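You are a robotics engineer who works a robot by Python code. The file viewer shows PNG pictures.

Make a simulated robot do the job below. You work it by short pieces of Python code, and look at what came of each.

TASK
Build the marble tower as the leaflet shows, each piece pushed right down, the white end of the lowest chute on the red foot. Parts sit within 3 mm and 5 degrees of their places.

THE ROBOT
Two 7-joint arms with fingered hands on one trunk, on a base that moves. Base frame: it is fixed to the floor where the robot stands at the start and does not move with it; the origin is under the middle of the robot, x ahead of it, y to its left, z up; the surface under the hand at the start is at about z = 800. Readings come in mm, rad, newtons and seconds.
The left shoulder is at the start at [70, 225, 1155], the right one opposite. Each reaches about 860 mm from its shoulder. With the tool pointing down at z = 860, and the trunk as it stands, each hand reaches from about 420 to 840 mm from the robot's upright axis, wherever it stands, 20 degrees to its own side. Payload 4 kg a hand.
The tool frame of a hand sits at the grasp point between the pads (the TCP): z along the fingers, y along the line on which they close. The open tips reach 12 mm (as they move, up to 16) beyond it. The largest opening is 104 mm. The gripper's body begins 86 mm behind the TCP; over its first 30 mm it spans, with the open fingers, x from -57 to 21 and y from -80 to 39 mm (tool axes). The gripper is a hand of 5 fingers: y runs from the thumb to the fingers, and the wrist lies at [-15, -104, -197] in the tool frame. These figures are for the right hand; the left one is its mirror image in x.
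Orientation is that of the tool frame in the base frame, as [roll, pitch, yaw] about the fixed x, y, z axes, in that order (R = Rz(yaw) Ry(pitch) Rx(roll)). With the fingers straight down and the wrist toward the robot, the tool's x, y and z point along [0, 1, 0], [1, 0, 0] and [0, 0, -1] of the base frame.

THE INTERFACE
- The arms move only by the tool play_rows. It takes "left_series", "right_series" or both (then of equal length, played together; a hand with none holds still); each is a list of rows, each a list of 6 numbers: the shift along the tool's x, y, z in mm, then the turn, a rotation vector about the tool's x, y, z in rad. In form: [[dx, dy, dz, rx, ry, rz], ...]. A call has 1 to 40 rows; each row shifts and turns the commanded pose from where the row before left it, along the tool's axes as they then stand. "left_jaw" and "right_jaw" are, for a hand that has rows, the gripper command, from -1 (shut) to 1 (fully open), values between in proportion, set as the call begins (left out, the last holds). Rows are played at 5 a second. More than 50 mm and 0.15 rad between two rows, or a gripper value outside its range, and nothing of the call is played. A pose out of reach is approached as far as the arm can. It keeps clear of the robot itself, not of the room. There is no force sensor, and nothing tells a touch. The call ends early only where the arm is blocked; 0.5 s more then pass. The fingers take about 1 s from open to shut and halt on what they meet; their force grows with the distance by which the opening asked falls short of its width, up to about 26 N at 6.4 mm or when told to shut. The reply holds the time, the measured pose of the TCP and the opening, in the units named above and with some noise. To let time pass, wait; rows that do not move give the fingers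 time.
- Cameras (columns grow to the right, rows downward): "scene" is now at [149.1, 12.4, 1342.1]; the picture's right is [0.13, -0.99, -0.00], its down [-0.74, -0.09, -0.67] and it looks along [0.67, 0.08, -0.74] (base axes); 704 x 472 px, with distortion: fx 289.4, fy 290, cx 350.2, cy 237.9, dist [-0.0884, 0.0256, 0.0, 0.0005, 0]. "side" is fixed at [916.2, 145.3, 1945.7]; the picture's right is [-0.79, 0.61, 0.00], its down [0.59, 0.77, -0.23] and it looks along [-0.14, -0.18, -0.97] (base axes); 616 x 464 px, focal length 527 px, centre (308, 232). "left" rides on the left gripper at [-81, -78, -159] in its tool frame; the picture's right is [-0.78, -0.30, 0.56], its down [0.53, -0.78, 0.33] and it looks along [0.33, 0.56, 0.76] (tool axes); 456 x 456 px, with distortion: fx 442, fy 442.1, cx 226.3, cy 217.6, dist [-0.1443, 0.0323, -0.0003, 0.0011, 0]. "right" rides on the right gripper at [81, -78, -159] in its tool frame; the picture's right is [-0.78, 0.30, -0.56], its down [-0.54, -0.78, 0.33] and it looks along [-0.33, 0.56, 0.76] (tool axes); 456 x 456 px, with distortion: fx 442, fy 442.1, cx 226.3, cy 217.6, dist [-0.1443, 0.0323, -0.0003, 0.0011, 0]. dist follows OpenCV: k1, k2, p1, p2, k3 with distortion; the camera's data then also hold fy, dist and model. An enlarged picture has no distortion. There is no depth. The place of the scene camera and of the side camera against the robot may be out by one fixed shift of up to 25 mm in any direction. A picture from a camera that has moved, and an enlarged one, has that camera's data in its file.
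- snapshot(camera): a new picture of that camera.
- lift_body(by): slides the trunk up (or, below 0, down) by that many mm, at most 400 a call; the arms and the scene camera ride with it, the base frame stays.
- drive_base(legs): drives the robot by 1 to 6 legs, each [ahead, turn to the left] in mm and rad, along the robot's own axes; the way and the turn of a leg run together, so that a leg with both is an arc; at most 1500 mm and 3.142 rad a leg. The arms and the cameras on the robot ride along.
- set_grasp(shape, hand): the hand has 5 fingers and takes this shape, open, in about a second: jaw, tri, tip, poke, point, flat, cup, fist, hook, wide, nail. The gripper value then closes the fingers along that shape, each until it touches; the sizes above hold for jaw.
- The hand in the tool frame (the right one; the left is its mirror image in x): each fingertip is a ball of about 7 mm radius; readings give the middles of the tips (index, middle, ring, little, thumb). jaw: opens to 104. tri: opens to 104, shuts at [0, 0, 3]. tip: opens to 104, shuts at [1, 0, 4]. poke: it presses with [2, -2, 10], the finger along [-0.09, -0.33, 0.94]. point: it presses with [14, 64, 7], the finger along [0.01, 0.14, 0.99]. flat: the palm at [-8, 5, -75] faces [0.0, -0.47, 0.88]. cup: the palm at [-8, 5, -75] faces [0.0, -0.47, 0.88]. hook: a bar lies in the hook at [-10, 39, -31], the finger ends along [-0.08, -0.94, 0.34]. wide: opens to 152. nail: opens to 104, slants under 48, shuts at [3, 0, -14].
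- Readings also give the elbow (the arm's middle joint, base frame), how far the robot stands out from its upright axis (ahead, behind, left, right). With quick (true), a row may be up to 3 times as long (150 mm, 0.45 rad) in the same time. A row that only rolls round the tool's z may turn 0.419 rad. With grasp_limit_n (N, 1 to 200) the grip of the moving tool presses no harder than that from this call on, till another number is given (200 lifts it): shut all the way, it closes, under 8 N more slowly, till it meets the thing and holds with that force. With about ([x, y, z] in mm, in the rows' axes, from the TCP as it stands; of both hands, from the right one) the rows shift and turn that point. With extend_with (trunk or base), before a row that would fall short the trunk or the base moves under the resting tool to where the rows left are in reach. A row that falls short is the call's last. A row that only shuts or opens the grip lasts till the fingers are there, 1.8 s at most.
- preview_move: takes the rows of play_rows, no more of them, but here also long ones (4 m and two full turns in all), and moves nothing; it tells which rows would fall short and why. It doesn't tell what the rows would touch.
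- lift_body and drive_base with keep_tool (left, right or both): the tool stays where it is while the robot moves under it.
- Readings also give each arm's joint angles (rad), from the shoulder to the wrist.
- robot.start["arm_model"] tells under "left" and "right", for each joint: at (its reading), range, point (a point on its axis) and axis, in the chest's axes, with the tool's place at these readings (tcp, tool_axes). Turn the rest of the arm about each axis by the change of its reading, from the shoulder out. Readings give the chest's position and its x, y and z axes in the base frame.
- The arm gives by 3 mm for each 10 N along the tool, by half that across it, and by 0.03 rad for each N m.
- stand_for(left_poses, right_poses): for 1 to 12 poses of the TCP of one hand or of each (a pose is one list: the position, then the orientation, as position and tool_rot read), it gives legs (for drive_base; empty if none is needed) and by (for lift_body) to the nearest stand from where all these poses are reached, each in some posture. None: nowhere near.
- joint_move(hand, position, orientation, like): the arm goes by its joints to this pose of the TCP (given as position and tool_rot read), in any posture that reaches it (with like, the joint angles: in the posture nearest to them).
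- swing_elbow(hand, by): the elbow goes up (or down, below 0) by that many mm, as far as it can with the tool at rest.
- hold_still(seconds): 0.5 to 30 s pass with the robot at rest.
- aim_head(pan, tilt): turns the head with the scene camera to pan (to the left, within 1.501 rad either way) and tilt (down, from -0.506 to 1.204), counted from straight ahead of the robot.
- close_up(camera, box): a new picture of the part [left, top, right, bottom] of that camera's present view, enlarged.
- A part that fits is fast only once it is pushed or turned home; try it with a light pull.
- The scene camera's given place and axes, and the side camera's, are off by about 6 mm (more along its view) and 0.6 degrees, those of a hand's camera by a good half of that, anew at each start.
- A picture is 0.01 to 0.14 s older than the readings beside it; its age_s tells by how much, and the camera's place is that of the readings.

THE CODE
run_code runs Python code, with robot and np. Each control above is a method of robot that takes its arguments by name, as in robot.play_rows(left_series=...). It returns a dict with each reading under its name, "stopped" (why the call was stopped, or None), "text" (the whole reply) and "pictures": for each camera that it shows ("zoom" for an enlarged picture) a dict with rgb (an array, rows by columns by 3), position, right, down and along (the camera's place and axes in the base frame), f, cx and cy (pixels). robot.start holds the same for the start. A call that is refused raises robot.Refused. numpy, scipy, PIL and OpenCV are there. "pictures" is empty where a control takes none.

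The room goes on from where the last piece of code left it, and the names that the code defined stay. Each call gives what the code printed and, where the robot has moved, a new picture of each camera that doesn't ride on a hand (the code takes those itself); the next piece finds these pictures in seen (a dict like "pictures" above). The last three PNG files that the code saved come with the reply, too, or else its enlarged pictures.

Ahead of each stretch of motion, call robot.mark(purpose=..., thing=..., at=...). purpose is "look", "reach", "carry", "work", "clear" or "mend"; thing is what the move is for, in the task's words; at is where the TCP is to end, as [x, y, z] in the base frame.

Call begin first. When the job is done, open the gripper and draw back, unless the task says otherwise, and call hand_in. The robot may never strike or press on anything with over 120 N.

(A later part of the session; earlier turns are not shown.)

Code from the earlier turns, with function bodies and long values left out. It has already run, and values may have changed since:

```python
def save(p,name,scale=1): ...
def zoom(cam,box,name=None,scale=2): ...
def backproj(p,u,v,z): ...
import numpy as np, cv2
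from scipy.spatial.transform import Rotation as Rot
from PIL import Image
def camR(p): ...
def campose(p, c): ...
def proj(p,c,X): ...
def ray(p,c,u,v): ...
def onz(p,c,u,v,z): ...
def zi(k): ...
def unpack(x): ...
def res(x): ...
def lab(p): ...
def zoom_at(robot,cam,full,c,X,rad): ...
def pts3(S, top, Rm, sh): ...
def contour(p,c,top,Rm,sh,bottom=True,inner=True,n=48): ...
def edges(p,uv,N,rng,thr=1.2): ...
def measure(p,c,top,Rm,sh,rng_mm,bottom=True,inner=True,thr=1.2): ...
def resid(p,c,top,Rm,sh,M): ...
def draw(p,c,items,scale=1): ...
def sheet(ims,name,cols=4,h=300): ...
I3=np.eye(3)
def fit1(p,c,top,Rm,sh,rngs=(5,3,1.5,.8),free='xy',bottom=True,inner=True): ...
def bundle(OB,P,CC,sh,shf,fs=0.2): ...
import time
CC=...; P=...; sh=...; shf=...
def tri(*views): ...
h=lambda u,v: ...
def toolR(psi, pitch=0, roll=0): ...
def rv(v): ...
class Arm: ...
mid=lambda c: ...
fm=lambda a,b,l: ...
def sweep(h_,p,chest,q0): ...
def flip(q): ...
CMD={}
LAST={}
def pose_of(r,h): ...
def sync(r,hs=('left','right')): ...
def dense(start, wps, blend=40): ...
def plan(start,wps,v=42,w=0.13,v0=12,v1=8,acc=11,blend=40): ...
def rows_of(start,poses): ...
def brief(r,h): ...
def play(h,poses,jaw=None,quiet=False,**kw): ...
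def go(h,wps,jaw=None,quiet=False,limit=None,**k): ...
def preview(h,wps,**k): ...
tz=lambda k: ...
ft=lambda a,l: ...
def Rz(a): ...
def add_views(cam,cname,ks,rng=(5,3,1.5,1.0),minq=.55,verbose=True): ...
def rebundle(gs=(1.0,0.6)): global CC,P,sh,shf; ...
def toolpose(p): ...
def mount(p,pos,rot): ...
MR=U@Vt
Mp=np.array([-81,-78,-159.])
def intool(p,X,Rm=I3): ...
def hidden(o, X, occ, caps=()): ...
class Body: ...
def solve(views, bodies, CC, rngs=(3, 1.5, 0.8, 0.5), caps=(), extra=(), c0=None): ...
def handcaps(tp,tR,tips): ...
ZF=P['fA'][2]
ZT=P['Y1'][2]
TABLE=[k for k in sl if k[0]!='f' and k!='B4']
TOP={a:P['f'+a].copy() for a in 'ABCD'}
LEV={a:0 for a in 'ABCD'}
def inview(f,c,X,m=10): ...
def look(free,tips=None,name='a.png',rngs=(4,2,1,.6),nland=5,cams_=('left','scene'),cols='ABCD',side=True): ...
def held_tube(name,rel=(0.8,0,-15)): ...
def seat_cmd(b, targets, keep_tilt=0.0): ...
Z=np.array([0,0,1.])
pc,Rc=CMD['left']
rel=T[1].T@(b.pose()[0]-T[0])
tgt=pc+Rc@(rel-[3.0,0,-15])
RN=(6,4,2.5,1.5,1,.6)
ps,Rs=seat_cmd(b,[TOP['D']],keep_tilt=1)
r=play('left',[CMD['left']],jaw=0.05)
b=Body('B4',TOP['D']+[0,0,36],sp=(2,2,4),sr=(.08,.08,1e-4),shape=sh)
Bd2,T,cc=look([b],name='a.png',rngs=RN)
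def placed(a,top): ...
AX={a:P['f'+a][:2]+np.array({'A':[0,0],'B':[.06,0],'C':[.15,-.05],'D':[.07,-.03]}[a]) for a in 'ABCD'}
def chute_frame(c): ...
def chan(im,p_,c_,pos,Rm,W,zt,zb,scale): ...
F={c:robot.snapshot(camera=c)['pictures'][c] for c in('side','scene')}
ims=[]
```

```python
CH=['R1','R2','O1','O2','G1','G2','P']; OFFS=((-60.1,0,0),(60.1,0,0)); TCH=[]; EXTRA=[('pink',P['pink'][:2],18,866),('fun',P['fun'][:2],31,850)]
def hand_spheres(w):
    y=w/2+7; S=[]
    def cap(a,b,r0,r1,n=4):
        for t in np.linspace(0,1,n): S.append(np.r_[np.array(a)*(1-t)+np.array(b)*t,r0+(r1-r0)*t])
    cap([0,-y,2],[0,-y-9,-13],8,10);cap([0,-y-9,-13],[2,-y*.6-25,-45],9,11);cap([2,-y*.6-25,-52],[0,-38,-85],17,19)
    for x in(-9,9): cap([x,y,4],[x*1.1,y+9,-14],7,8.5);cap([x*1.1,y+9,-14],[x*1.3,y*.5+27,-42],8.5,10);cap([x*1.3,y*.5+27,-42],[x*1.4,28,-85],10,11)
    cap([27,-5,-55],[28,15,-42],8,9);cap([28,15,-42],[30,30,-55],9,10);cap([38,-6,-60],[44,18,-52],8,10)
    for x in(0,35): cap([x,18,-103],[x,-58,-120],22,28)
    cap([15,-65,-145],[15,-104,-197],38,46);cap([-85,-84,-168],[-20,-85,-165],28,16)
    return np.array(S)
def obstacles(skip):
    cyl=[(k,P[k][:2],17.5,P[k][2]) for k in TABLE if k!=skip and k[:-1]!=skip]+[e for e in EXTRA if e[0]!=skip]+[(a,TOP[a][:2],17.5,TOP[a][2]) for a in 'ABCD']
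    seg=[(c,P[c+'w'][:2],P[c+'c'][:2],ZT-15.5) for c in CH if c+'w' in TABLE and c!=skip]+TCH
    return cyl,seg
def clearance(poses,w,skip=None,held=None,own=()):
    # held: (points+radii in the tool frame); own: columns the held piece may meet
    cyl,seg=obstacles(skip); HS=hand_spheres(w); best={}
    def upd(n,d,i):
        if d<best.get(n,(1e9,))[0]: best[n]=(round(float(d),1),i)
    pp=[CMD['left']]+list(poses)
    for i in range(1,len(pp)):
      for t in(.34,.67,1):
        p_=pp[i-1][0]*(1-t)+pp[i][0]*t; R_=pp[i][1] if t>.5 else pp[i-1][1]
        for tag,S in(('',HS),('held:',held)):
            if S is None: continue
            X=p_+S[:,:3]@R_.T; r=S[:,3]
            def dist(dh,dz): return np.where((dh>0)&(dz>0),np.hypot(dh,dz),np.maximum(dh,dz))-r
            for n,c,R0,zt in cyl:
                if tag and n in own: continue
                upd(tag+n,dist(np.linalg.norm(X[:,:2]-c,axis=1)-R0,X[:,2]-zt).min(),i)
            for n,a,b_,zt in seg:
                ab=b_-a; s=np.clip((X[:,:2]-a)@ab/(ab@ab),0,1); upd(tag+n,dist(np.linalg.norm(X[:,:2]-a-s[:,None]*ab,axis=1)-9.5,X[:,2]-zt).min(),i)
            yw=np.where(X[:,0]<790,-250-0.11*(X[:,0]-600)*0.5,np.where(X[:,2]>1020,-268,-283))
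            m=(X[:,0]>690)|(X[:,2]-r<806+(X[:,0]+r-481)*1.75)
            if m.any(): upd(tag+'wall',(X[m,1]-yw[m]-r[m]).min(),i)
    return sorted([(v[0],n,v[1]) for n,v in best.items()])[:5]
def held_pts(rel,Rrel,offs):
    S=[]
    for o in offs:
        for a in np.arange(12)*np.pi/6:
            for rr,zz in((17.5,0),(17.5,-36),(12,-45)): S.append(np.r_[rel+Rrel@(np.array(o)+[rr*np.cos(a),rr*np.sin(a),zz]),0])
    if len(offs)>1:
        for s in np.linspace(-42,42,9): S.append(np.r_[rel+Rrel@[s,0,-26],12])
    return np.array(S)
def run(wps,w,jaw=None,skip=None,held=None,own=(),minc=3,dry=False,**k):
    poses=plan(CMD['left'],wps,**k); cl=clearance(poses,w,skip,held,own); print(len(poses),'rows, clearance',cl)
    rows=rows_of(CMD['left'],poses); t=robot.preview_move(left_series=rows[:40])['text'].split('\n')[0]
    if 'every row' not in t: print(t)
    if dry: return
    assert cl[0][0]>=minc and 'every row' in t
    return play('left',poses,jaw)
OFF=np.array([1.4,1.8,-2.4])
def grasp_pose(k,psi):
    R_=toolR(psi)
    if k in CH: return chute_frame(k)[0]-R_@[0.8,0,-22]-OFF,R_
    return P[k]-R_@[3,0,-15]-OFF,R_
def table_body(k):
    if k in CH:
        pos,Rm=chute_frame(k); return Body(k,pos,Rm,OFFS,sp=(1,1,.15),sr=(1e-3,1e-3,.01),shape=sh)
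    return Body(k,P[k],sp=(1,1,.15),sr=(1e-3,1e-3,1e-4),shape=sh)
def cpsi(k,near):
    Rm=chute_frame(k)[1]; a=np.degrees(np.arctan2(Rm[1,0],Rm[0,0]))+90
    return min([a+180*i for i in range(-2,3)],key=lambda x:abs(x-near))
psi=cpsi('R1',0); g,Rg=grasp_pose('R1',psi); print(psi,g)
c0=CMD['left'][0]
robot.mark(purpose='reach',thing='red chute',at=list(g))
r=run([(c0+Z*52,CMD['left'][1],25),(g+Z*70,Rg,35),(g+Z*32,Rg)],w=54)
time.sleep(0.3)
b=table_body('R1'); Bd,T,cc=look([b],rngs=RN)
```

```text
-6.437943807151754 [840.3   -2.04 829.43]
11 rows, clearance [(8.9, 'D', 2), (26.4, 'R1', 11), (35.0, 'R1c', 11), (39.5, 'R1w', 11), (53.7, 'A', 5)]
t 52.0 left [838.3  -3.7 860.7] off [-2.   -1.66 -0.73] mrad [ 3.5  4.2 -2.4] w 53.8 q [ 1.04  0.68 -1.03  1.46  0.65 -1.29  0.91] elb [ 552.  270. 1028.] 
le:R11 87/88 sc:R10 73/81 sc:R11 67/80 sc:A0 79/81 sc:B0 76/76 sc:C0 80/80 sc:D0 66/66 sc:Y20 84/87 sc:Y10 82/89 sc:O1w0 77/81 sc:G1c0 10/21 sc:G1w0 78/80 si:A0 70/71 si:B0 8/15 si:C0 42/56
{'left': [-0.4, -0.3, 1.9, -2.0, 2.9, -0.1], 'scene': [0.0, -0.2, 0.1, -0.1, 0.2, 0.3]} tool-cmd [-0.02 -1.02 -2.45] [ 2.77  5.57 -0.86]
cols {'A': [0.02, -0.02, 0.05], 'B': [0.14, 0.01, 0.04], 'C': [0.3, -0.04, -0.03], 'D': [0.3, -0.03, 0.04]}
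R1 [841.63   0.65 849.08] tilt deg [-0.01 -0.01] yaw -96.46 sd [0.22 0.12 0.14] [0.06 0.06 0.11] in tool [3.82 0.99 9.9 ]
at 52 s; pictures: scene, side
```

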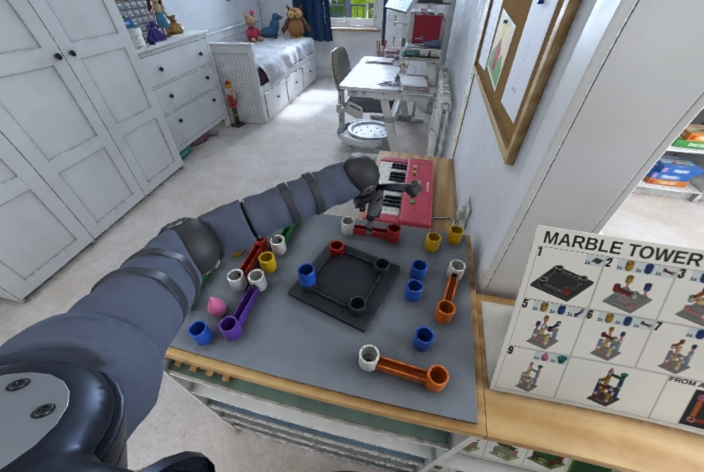

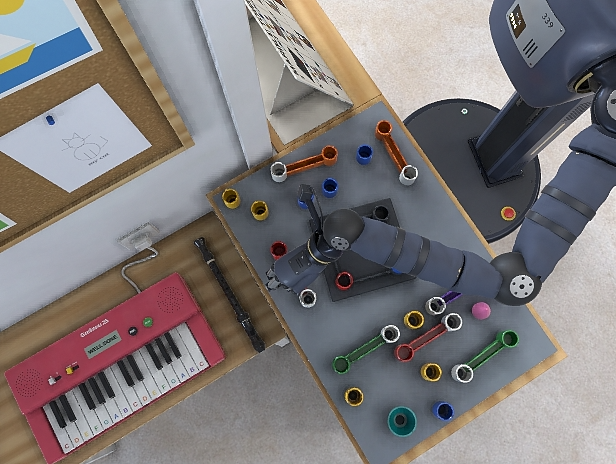

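```python
def grip(k,b,T,want,w=54):
    pc,Rc=CMD['left']; p_,R_=b.pose(); Rg=Rc
    if k in CH:
        a=np.arctan2(R_[1,0],R_[0,0])-np.arctan2(T[1][1,0],T[1][0,0]); a=(a+np.pi/2)%np.pi-np.pi/2; Rg=Rz(a)@Rc
    tgt=pc+(p_-Rg@np.array(want))-T[0]; dz=pc[2]-tgt[2]
    poses=plan(CMD['left'],[(tgt+Z*dz*.62,Rg,8),(tgt,Rg)],v=18,v0=9,v1=6)
    print('grip clearance',clearance(poses,w,k)); play('left',poses)
    r=play('left',[CMD['left']],jaw=-1); print(r['left_fingertips'])
    global HELD
    HELD=dict(k=k,rel=np.array(want,float),R=Rg.T@R_,offs=OFFS if k in CH else ((0,0,0),))
    for kk in(k,k+'w',k+'c'):
        if kk in TABLE: TABLE.remove(kk)
    return r
def goal_pose(cols,psi):
    z=TOP[cols[0]][2]+36
    if len(cols)==1: R_=toolR(psi); return np.r_[AX[cols],z]-R_@HELD['rel']-OFF,R_
    d=AX[cols[1]]-AX[cols[0]]; R_=Rz(np.arctan2(d[1],d[0]))@HELD['R'].T
    return np.r_[(AX[cols[0]]+AX[cols[1]])/2,z]-R_@HELD['rel']-OFF,R_
def held_body():
    pc,Rc=CMD['left']; ch=len(HELD['offs'])>1
    return Body(HELD['k'],pc+OFF*[.5,.3,1]+Rc@HELD['rel'],Rc@HELD['R'] if ch else I3,HELD['offs'],sp=(4,4,4),sr=(.08,.08,.05 if ch else 1e-4),shape=sh)
def hp(): return held_pts(HELD['rel'],HELD['R'],HELD['offs'])
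r=grip('R1',b,T,(0.8,0,-22))
g,Rg=goal_pose('AB',None); print(g)
c0=CMD['left'][0]
robot.mark(purpose='carry',thing='red chute',at=list(g))
r=run([(c0+Z*66,CMD['left'][1],25),(g+Z*38,Rg,16),(g+Z*16,Rg)],w=19,held=hp(),v=32)
time.sleep(0.3)
b=held_body(); Bd,T,cc=look([b],rngs=RN); print(b.tops()[0],TOP['A'],TOP['B'])
```

```text
grip clearance [(53.0, 'A', 3), (61.5, 'B', 3), (117.7, 'B1', 3), (130.3, 'D', 3), (131.5, 'Y2', 1)]
t 52.9 left [843.6  -0.3 829.5] off [ 2.04 -1.18 -0.03] mrad [ 3.5  4.2 -2.9] w 53.8 q [ 0.99  0.67 -1.04  1.41  0.62 -1.22  0.91] elb [ 547.  270. 1019.] 
t 55.2 left [843.8  -0.1 829.3] off [ 2.24 -0.98 -0.23] mrad [ 3.5  4.2 -2.9] w 10.7 q [ 0.99  0.67 -1.04  1.41  0.61 -1.22  0.91] elb [ 547.  270. 1019.] 
[[-9.7, 9.6, 3.7], [4.5, 9.9, 2.4], [25.1, -7.1, -59.9], [36.5, -7.2, -66.2], [0.7, -17.0, 3.4]]
[739.85  19.76 858.43]
8 rows, clearance [(9.4, 'held:A', 8), (9.4, 'held:B', 8), (36.8, 'B', 8), (41.3, 'A', 8), (48.9, 'held:B1', 8)]
t 57.3 left [740.5  22.4 874.5] off [0.65 2.64 0.07] mrad [ 1.8 -1.3 -5.1] w 11.3 q [ 0.92  0.94 -0.99  1.91  0.76 -1.26  0.84] elb [ 512.  353. 1036.] 
le:R11 84/88 le:B0 52/55 sc:R10 5/23 sc:R11 78/82 sc:A0 19/34 sc:B0 47/56 sc:C0 80/82 sc:D0 66/66 sc:Y30 83/85 sc:Y20 85/87 sc:O1w0 78/81 sc:G1w0 83/86 sc:O1c0 88/88 si:A0 48/49 si:C0 6/16 si:D0 48/48
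{'left': [-0.3, 0.3, 2.1, -2.8, 2.3, 0.8], 'scene': [-0.0, -0.1, 0.1, 0.0, 0.3, 0.1]} tool-cmd [-0.05  2.35 -1.68] [ 4.52 -1.07 -2.09]
cols {'A': [0.1, -0.07, 0.1], 'B': [0.09, -0.02, 0.01], 'C': [0.06, 0.0, -0.02], 'D': [-0.11, -0.01, 0.08]}
R1 [739.83  19.63 894.25] tilt deg [ 0.17 -0.32] yaw -106.04 sd [0.57 0.17 0.47] [0.19 0.25 0.43] in tool [ -2.19   0.94 -21.51]
[array([756.43,  77.39, 894.52]), array([723.22, -38.13, 893.97])] [764.    78.25 842.03] [719.04 -33.64 842.03]
at 57 s; pictures: scene, side
```

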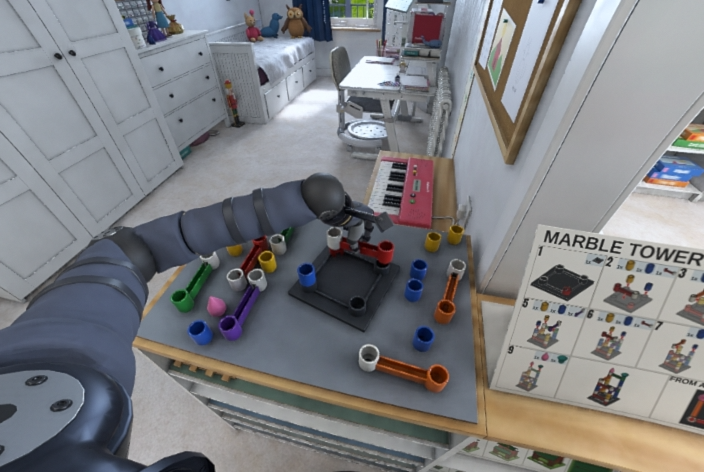

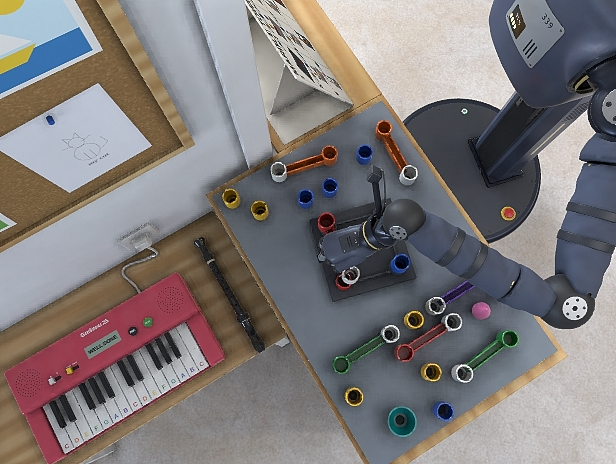

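```python
print(LAST['r']['left_fingertips'])
p=robot.snapshot(camera='left')['pictures']['left']; save(p,'l1.png',2)
zoom('side',[295,195,415,295],'s2.png')
z=zoom('scene',[300,205,417,283]); Image.fromarray(draw(z,cc['scene'],[(t,b.tops()[1],sh) for t in b.tops()[0]],2)).save('s3.png')
```

```text
[[-7.9, 12.1, 3.8], [10.8, 9.9, 2.7], [25.7, -3.6, -66.3], [37.3, -5.0, -70.2], [-3.5, -16.7, 3.0]]
at 57 s; pictures: l1.png, s2.png, s3.png
```

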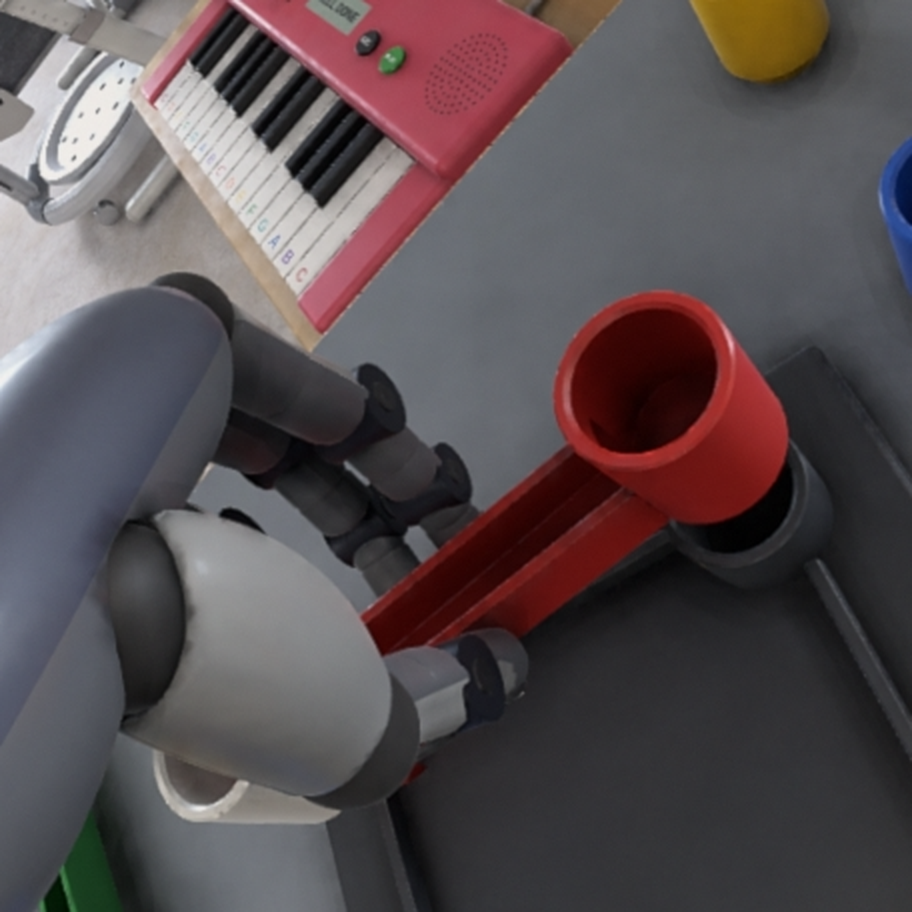

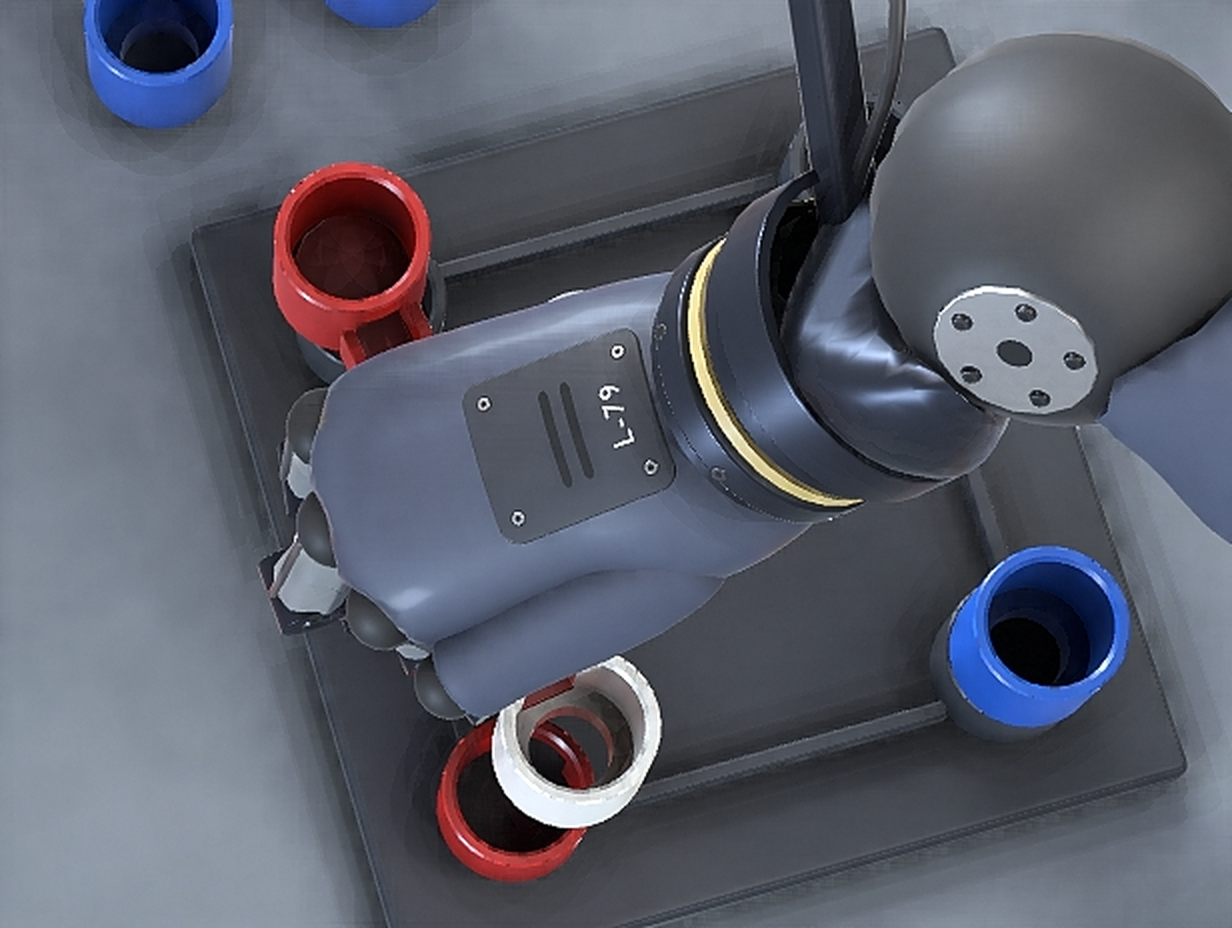

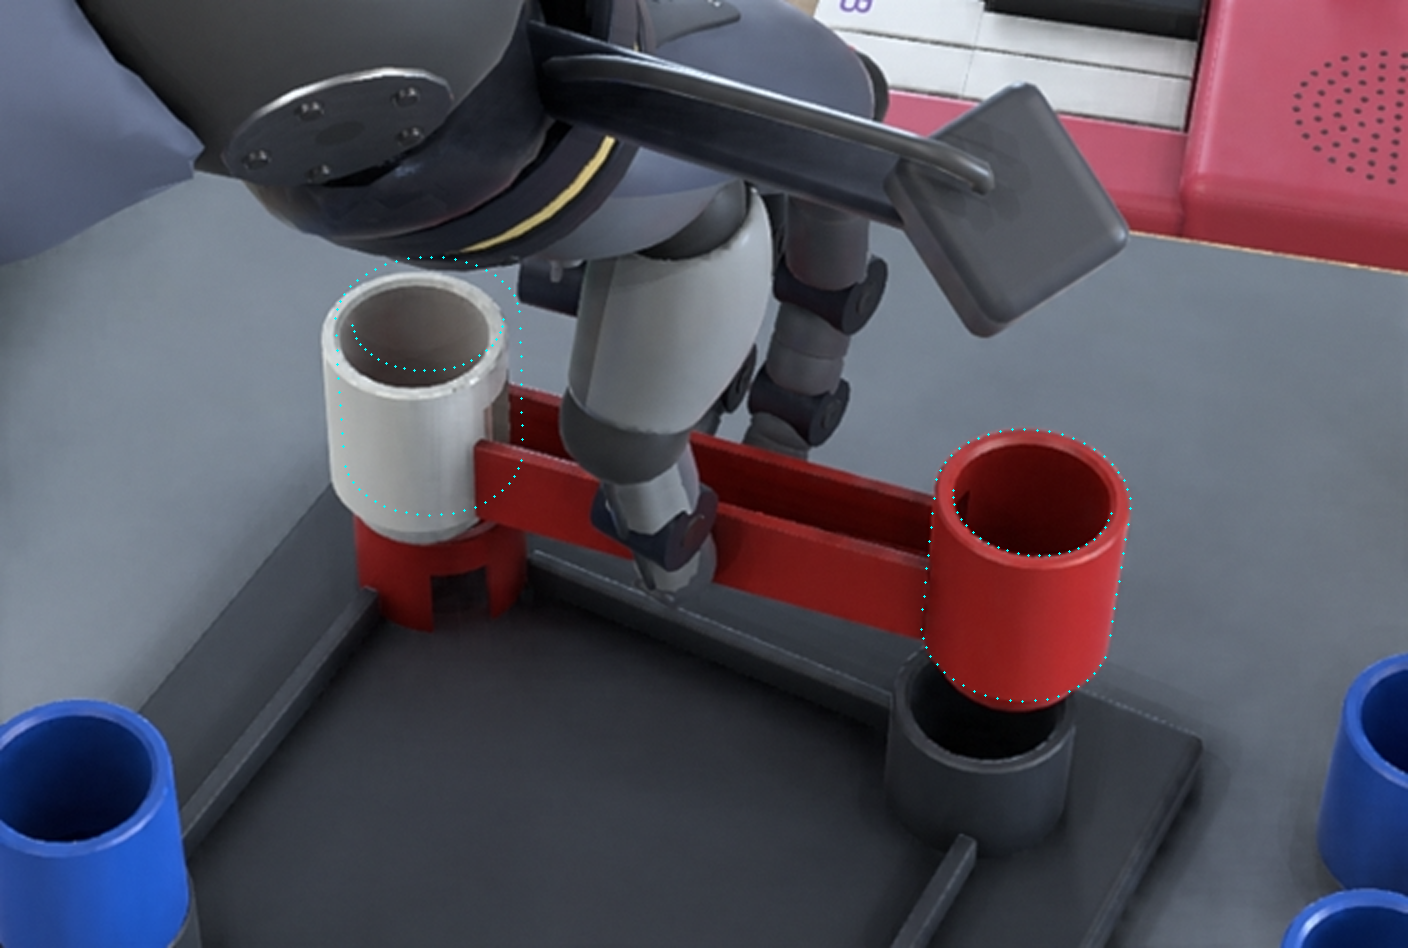

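```python
import inspect
def look(free,tips=None,name='a.png',rngs=(6,4,2.5,1.5,1,.6),nland=6,cams_=('left','scene'),cols='ABCD',side=True,verbose=True):
    F={c:robot.snapshot(camera=c)['pictures'][c] for c in set(cams_)|{'left','side'}}
    tp,tR=toolpose(F['left']); caps=handcaps(tp,tR,tips or LAST['r']['left_fingertips'])
    W=lambda v:tp+tR@np.array(v,float)
    caps+=[(W([0,15,-100]),W([0,-60,-125]),24),(W([35,15,-95]),W([30,-60,-125]),22),(W([-88,-88,-175]),W([-90,-90,-178]),0.1)]
    bodies=list(free); focus=free[0].p0 if free else np.mean(list(TOP.values()),0)
    for a in cols: bodies.append(Body(a,TOP[a],sp=(.7,.7,.3) if LEV[a]==0 else (.79,.79,.25),sr=(.003,.003,1e-4),shape=shf if LEV[a]==0 else sh,bottom=LEV[a]==0))
    names=[b.name for b in free]
    near=sorted([k for k in TABLE if k not in names and k[:-1] not in names],key=lambda k:np.linalg.norm(P[k]-focus))
    bodies+=[Body(k,P[k],sp=(.2,.2,.15),shape=sh) for k in near[:nland]]
    extra=[(P[k],I3,36) for k in near[nland:]]+[(TOP[a]-[0,0,36],I3,36*LEV[a]) for a in cols if LEV[a]>0]
    views=[]
    for c in list(cams_)+(['side'] if side else []):
        done=set()
        for bi,b in enumerate(bodies):
            if c=='side' and bi>=len(free)+len(cols): continue
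            for si,t in enumerate(b.tops()[0]):
                if (bi,si) in done or not inview(F[c],CC[c],t-[0,0,10]): continue
                z=zoom_at(robot,c,F[c],CC[c],t-[0,0,20],42)
                if z is None: continue
                lst=[(bj,sj) for bj,bb in enumerate(bodies) for sj,tt in enumerate(bb.tops()[0]) if (bj,sj) not in done and ((bj,sj)==(bi,si) or inview(z,CC[c],tt-[0,0,15],60))]
                done|=set(lst); views.append((c,z,lst))
    cc,stat=solve(views,bodies,CC,rngs,caps,extra)
    ims=[draw(z,cc[c],[(t,b.tops()[1],b.sh) for b in bodies[:len(free)+len(cols)] for t in b.tops()[0] if inview(z,cc[c],t,-50)]) for c,z,lst in views if any(bi<len(free) for bi,_ in lst) or not free]
    if name and ims: sheet(ims[:6],name,cols=min(3,len(ims)),h=400)
    Rc,oc=campose(F['left'],cc['left']); dR=rv(CC['left'][3:]); Rn=Rc@dR.T; on=oc-Rn@CC['left'][:3]; tR=Rn@MR.T; tp=on-tR@Mp
    Bd={b.name:b for b in bodies}
    for b in bodies:
        st=[s for s in stat if s[1]==b.name]; b.good=sum(s[3] for s in st); b.n=sum(s[4] for s in st); b.each=[sum(s[3] for s in st if s[2]==i) for i in range(len(b.offs))]
    if verbose:
        print(' '.join('%s:%s%d %d/%d'%(c[:2],n,s,a,b) for c,n,s,a,b in stat if n in names or n in 'ABCD'),'| land %d/%d'%(sum(b.good for b in bodies[len(free)+len(cols):]),sum(b.n for b in bodies[len(free)+len(cols):])))
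        print('  tool-cmd',tp-CMD['left'][0],(Rot.from_matrix(tR@CMD['left'][1].T).as_rotvec()*1000).round(0),'cols off axis',{a:np.r_[Bd[a].pose()[0][:2]-AX[a],Bd[a].pose()[0][2]-ZF-36*LEV[a]].round(1).tolist() for a in cols})
        for b in free:
            p_,R_=b.pose(); print('  ',b.name,p_,'tilt',np.degrees(R_[:2,2]),'yaw %.2f'%np.degrees(np.arctan2(R_[1,0],R_[0,0])),'sd',b.sd[:3].round(1),'in tool',tR.T@(p_-tp),'yaw in tool %.1f'%np.degrees(np.arctan2(*(tR.T@R_[:,0])[1::-1])) if len(b.offs)>1 else '')
    return Bd,(tp,tR),cc
b=held_body(); Bd,T,cc=look([b],rngs=(12,9,6,4,2.5,1.5,1,.6),name='f1.png'); print(b.tops()[0],TOP['A'],TOP['B'])
```

```text
le:R11 83/88 le:B0 19/34 sc:R10 47/70 sc:R11 4/27 sc:A0 20/31 sc:B0 35/48 sc:C0 81/82 sc:D0 66/66 si:R10 37/40 si:A0 49/52 si:R11 1/8 si:C0 5/15 si:D0 48/48 | land 563/578
  tool-cmd [-8.21  4.77 -1.19] [-3. 17.  0.] cols off axis {'A': [0.1, -0.0, 0.1], 'B': [0.4, -0.1, -0.1], 'C': [-0.1, 0.0, 0.0], 'D': [-0.5, 0.8, 0.1]}
   R1 [733.63  21.73 894.75] tilt [1.23 0.05] yaw -107.45 sd [0.2 0.1 0.3] in tool [ -2.05   2.57 -21.54] yaw in tool 175.7
[array([751.65,  79.06, 894.32]), array([715.61, -35.6 , 895.19])] [764.    78.25 842.03] [719.04 -33.64 842.03]
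at 57 s; pictures: f1.png
```

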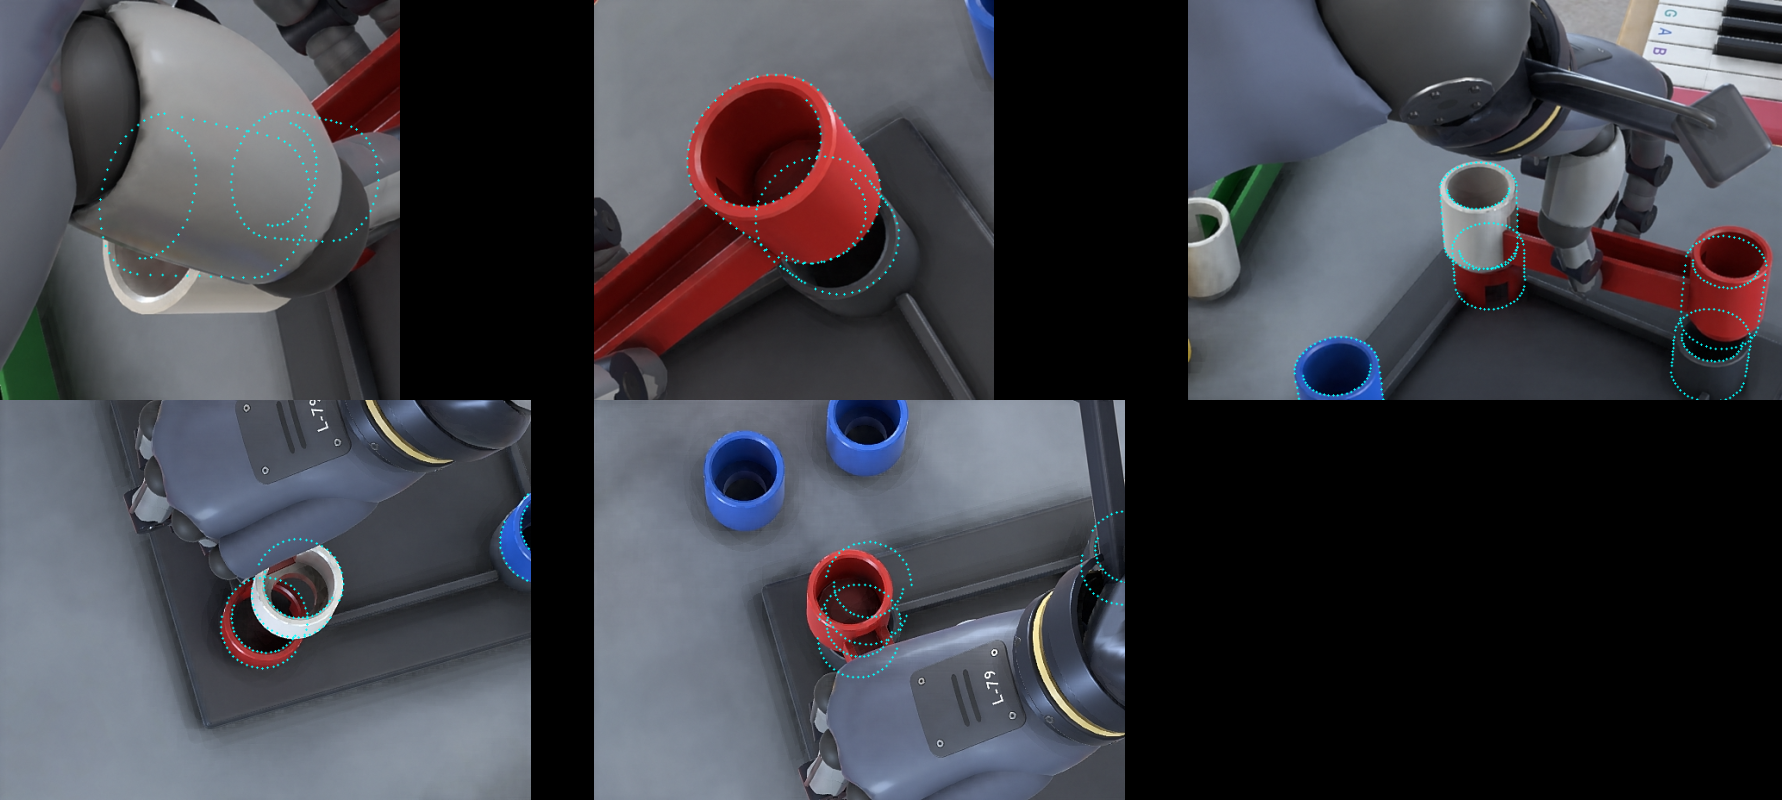

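```python
_solve=solve
import copy
def solve(views,bodies,CC,rngs,caps,extra):
    b0=bodies[0]; starts=getattr(b0,'starts',None)
    if not starts: return _solve(views,bodies,CC,rngs,caps,extra)
    best=None
    for s in starts:
        for b in bodies: b.x=np.zeros(6)
        b0.x=np.array(s,float); cc,stat=_solve(views,bodies,CC,rngs,caps,extra)
        sc=sum(t[3] for t in stat); mine=[t for t in stat if t[1]==b0.name]
        if best is None or sc>best[0]: best=(sc,cc,stat,[(b.x.copy(),b.sd.copy()) for b in bodies])
        if all(sum(t[3] for t in mine if t[2]==i)>max(45,0.8*sum(t[4] for t in mine if t[2]==i)) for i in range(len(b0.offs))): break
    for b,(x,sd) in zip(bodies,best[3]): b.x=x;b.sd=sd
    return best[1],best[2]
def held_body():
    pc,Rc=CMD['left']; ch=len(HELD['offs'])>1
    b=Body(HELD['k'],pc+OFF*[.5,.3,1]+Rc@HELD['rel'],Rc@HELD['R'] if ch else I3,HELD['offs'],sp=(4,4,4),sr=(.08,.08,.15 if ch else 1e-4),shape=sh)
    if ch: b.starts=[np.r_[Rc@[-dx,0,0],0,0,np.radians(a)] for a,dx in((0,0),(4,1.5),(8,3),(-4,0),(12,4),(-8,0))]
    else: b.starts=[np.r_[Rc@[dx,dy,0],0,0,0] for dx,dy in((0,0),(3,0),(-3,0),(0,3),(0,-3))]
    return b
def update_held(b,T):
    p_,R_=b.pose(); HELD['rel']=T[1].T@(p_-T[0]); HELD['R']=T[1].T@R_
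b=held_body(); Bd,T,cc=look([b],name='f2.png'); print(b.tops()[0],TOP['A'],TOP['B'])
```

```text
le:R11 83/88 le:B0 50/52 sc:R10 52/70 sc:R11 70/81 sc:A0 25/37 sc:B0 47/54 sc:C0 81/82 sc:D0 66/66 si:R10 45/56 si:A0 49/52 si:R11 45/45 si:C0 7/17 si:D0 48/48 | land 565/579
  tool-cmd [-0.08  2.52 -1.72] [ 3. -2. -1.] cols off axis {'A': [0.1, -0.0, 0.1], 'B': [0.1, 0.1, -0.0], 'C': [-0.1, 0.1, -0.0], 'D': [-0.5, 0.8, 0.1]}
   R1 [737.42  20.41 894.32] tilt [ 0.12 -0.37] yaw -103.63 sd [0.1 0.1 0.2] in tool [ -2.52  -1.48 -21.62] yaw in tool 171.8
[array([751.58,  78.82, 894.67]), array([723.26, -37.99, 893.97])] [764.    78.25 842.03] [719.04 -33.64 842.03]
at 57 s; pictures: f2.png
```

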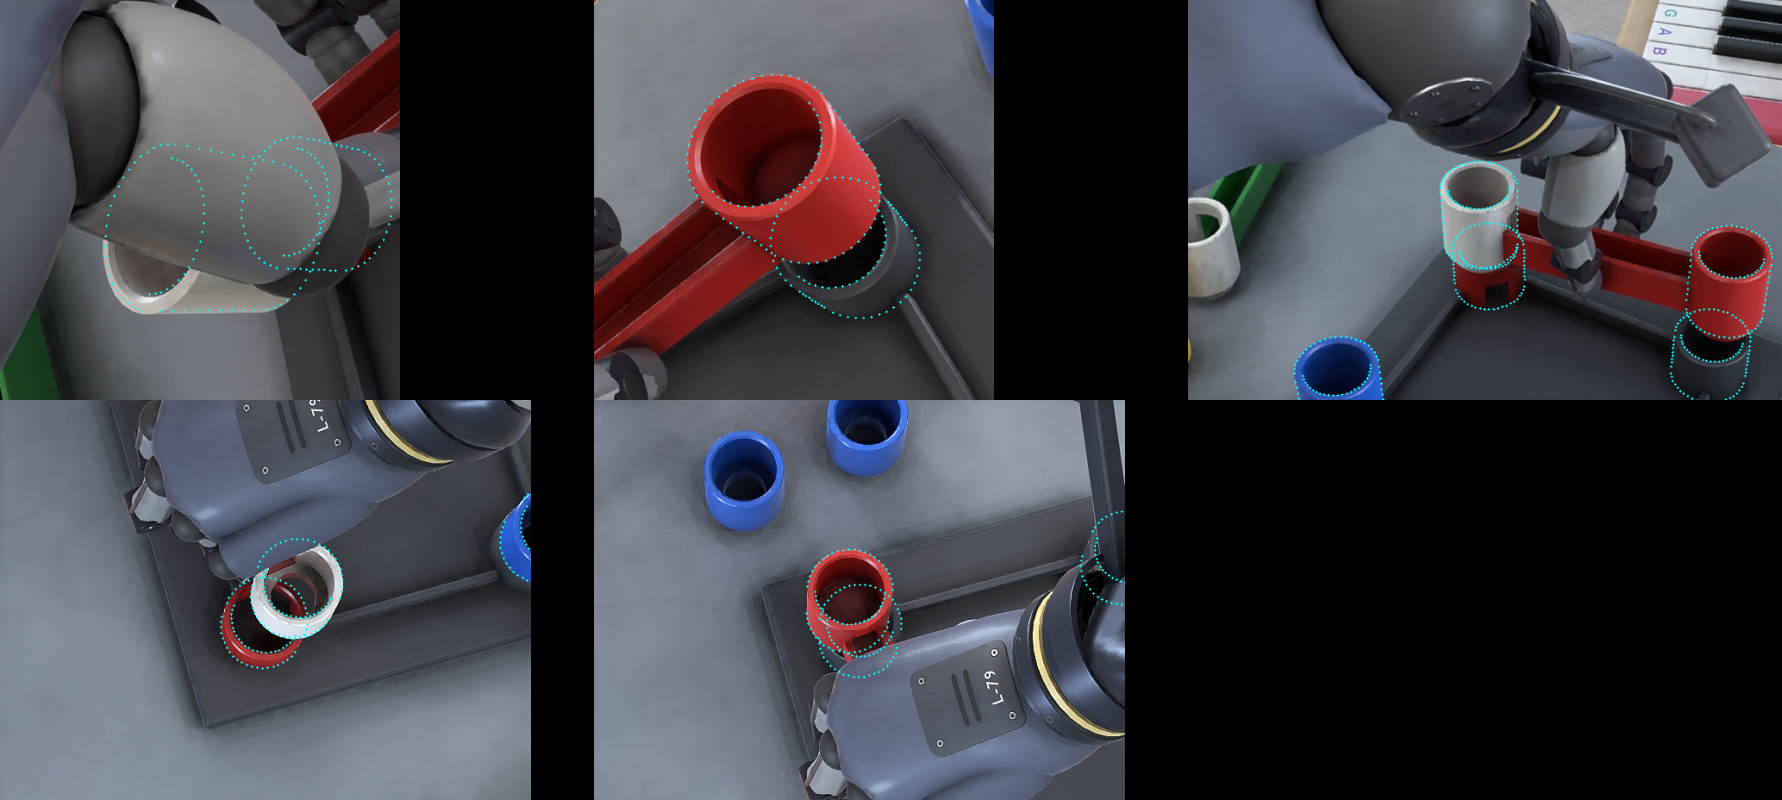

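```python
def targets(cols,Bd=None,share=0.35):
    out=[]
    for a in cols:
        t=Bd[a].pose()[0] if Bd else TOP[a]; off=t[:2]-AX[a]; n=np.linalg.norm(off)
        keep=off*max(share,1-0.9/max(n,1e-6))
        out.append(np.r_[AX[a]+keep,t[2]])
    return out
def errs(b,tg):
    T_,R_=b.tops(); return np.array([t-R_[:,2]*36-g for t,g in zip(T_,tg)])
update_held(b,T); tg=targets('AB',Bd)
ps,Rs=seat_cmd(b,tg)
r=go('left',[(ps+Z*11,Rs)],v=20,w=0.07); print(r['left_fingertips'])
time.sleep(0.3)
b=held_body(); Bd,T,cc=look([b],name='f3.png'); update_held(b,T); print(errs(b,tg))
```

```text
t 58.4 left [744.6  20.7 869.5] off [ 0.68 -0.48  0.31] mrad [ 4.1 -1.6 -2.2] w 10.6 q [ 0.91  0.96 -0.99  1.86  0.85 -1.15  0.65] elb [ 509.  354. 1037.] 
[[-11.0, 9.9, 3.3], [11.2, 12.3, 3.5], [25.7, -3.6, -66.3], [37.3, -5.0, -70.2], [0.8, -17.2, 2.9]]
le:A0 10/10 le:R11 87/88 le:B0 14/17 sc:R10 38/42 sc:R11 77/83 sc:A0 57/69 sc:B0 21/29 sc:C0 79/80 sc:D0 66/66 si:R10 36/59 si:A0 32/33 si:R11 36/36 si:B0 8/16 si:C0 21/37 si:D0 48/48 | land 567/580
  tool-cmd [ 1.69  1.45 -2.22] [ 3. -1. -1.] cols off axis {'A': [0.1, -0.0, 0.0], 'B': [0.3, -0.1, 0.0], 'C': [-0.1, 0.0, 0.1], 'D': [-0.5, 0.8, 0.1]}
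   R1 [743.5   23.09 888.93] tilt [1.61 0.51] yaw -123.23 sd [0.1 0.1 0.2] in tool [ -0.72  -1.98 -21.96] yaw in tool -176.9
[[11.38 -5.21  9.43]
 [-9.58  6.12 12.31]]
at 58 s; pictures: scene, side, f3.png
```

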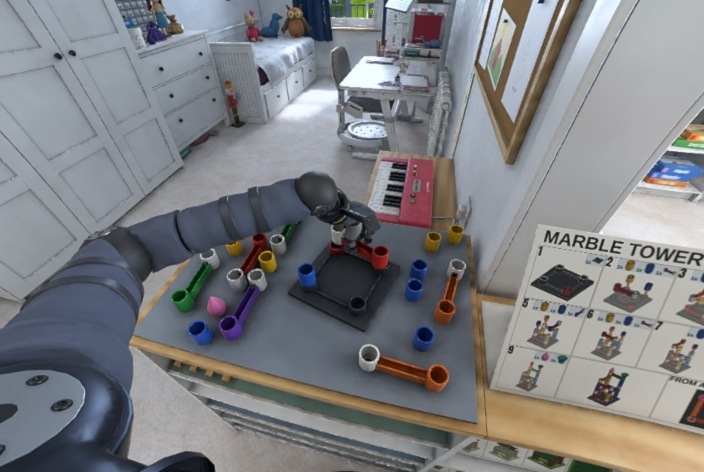

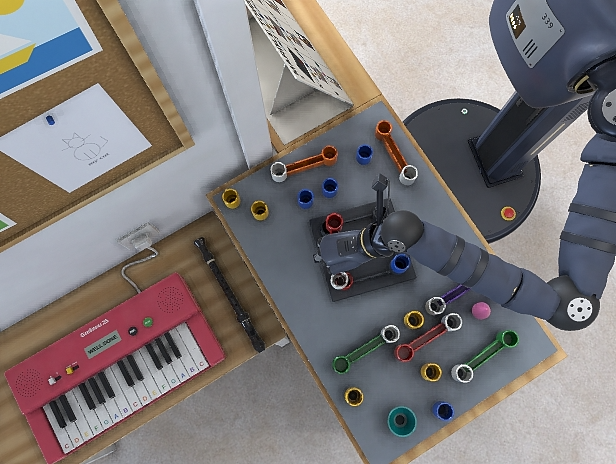

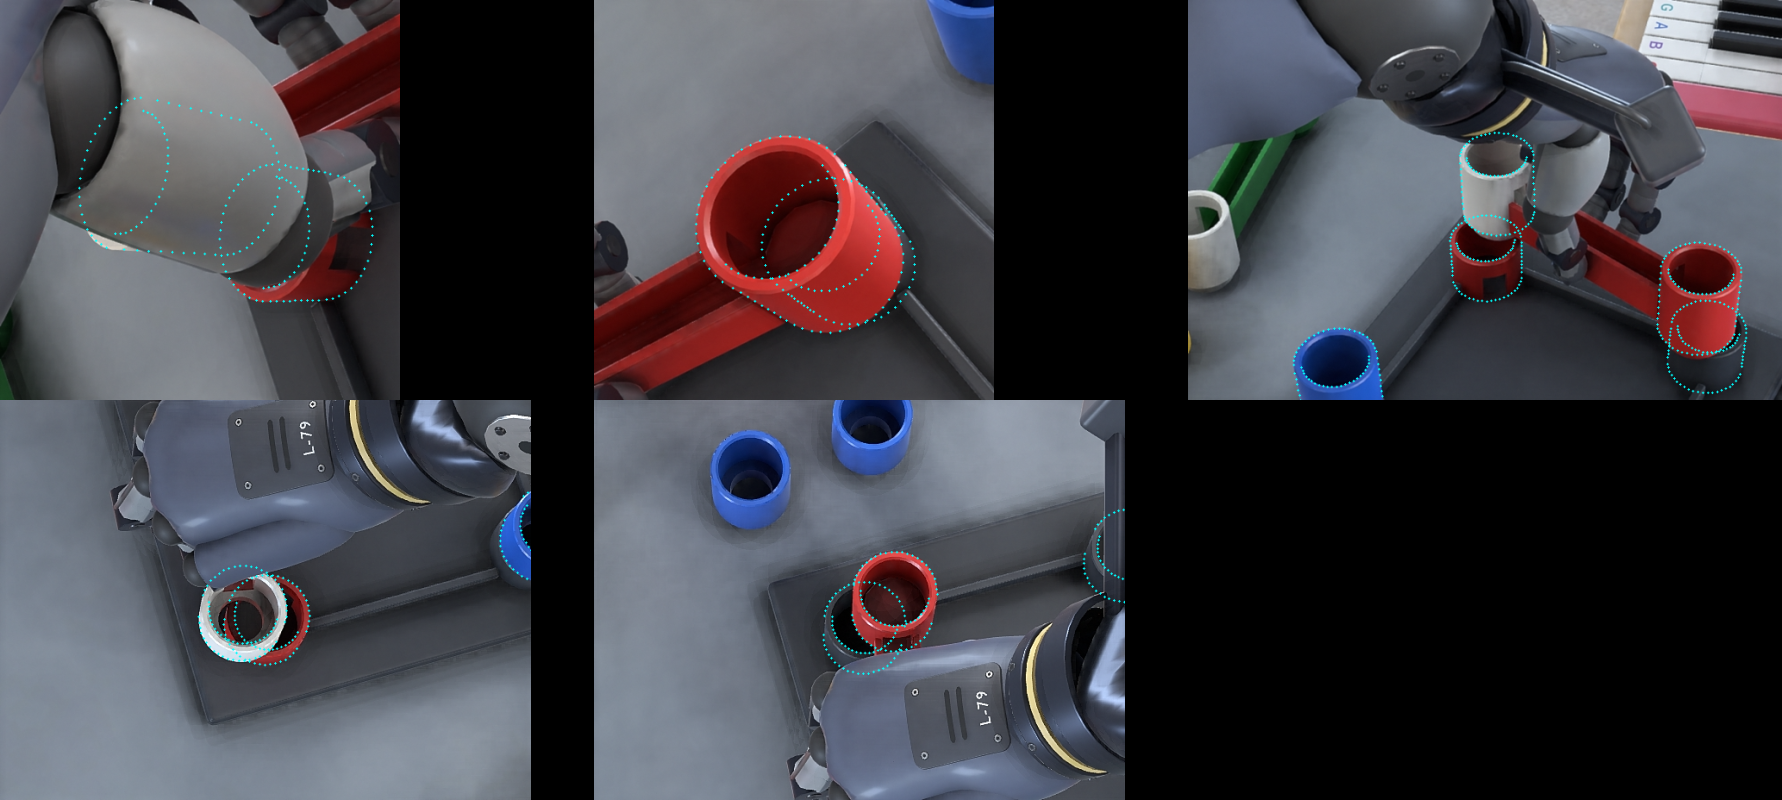

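```python
jw=lambda w:2*w/104-1
ps,Rs=seat_cmd(b,tg); Rs=Rz(np.radians(-3.1))@Rs
poses=plan(CMD['left'],[(ps+Z*13,Rs)],v=20,w=0.05)
r=play('left',poses,jaw=jw(11.5)); print(r['left_fingertips'])
HELD['R']=T[1].T@Rz(np.radians(3.1))@b.pose()[1]
time.sleep(0.3)
b=held_body(); Bd,T,cc=look([b],name='f3.png'); update_held(b,T); print(errs(b,tg))
```

```text
t 59.7 left [744.8  21.2 871.1] off [ 1.92  0.39 -0.24] mrad [-0.2  0.7 -0.7] w 13.8 q [ 0.91  0.94 -1.01  1.91  0.72 -1.24  0.85] elb [ 512.  352. 1035.] 
[[-8.6, 11.6, 3.7], [9.0, 12.0, 4.5], [24.8, -7.3, -59.6], [36.2, -6.9, -65.5], [0.1, -17.2, 2.7]]
le:R11 88/88 le:B0 25/26 sc:R10 21/40 sc:R11 75/84 sc:A0 47/60 sc:B0 25/41 sc:C0 76/80 sc:D0 66/66 si:R10 28/52 si:A0 22/23 si:R11 47/47 si:C0 2/9 si:D0 48/48 | land 551/566
  tool-cmd [ 1.68  1.   -1.73] [ 2. -2. -3.] cols off axis {'A': [0.0, -0.0, -0.0], 'B': [0.2, 0.0, 0.1], 'C': [-0.1, 0.0, -0.0], 'D': [-0.5, 0.8, 0.1]}
   R1 [742.05  19.13 890.16] tilt [-0.37 -4.87] yaw -113.03 sd [0.1 0.1 0.2] in tool [ -3.02  -0.81 -20.64] yaw in tool -178.8
[[ 1.69 -0.92 17.01]
 [-0.3   0.68  7.44]]
at 60 s; pictures: scene, side, f3.png
```

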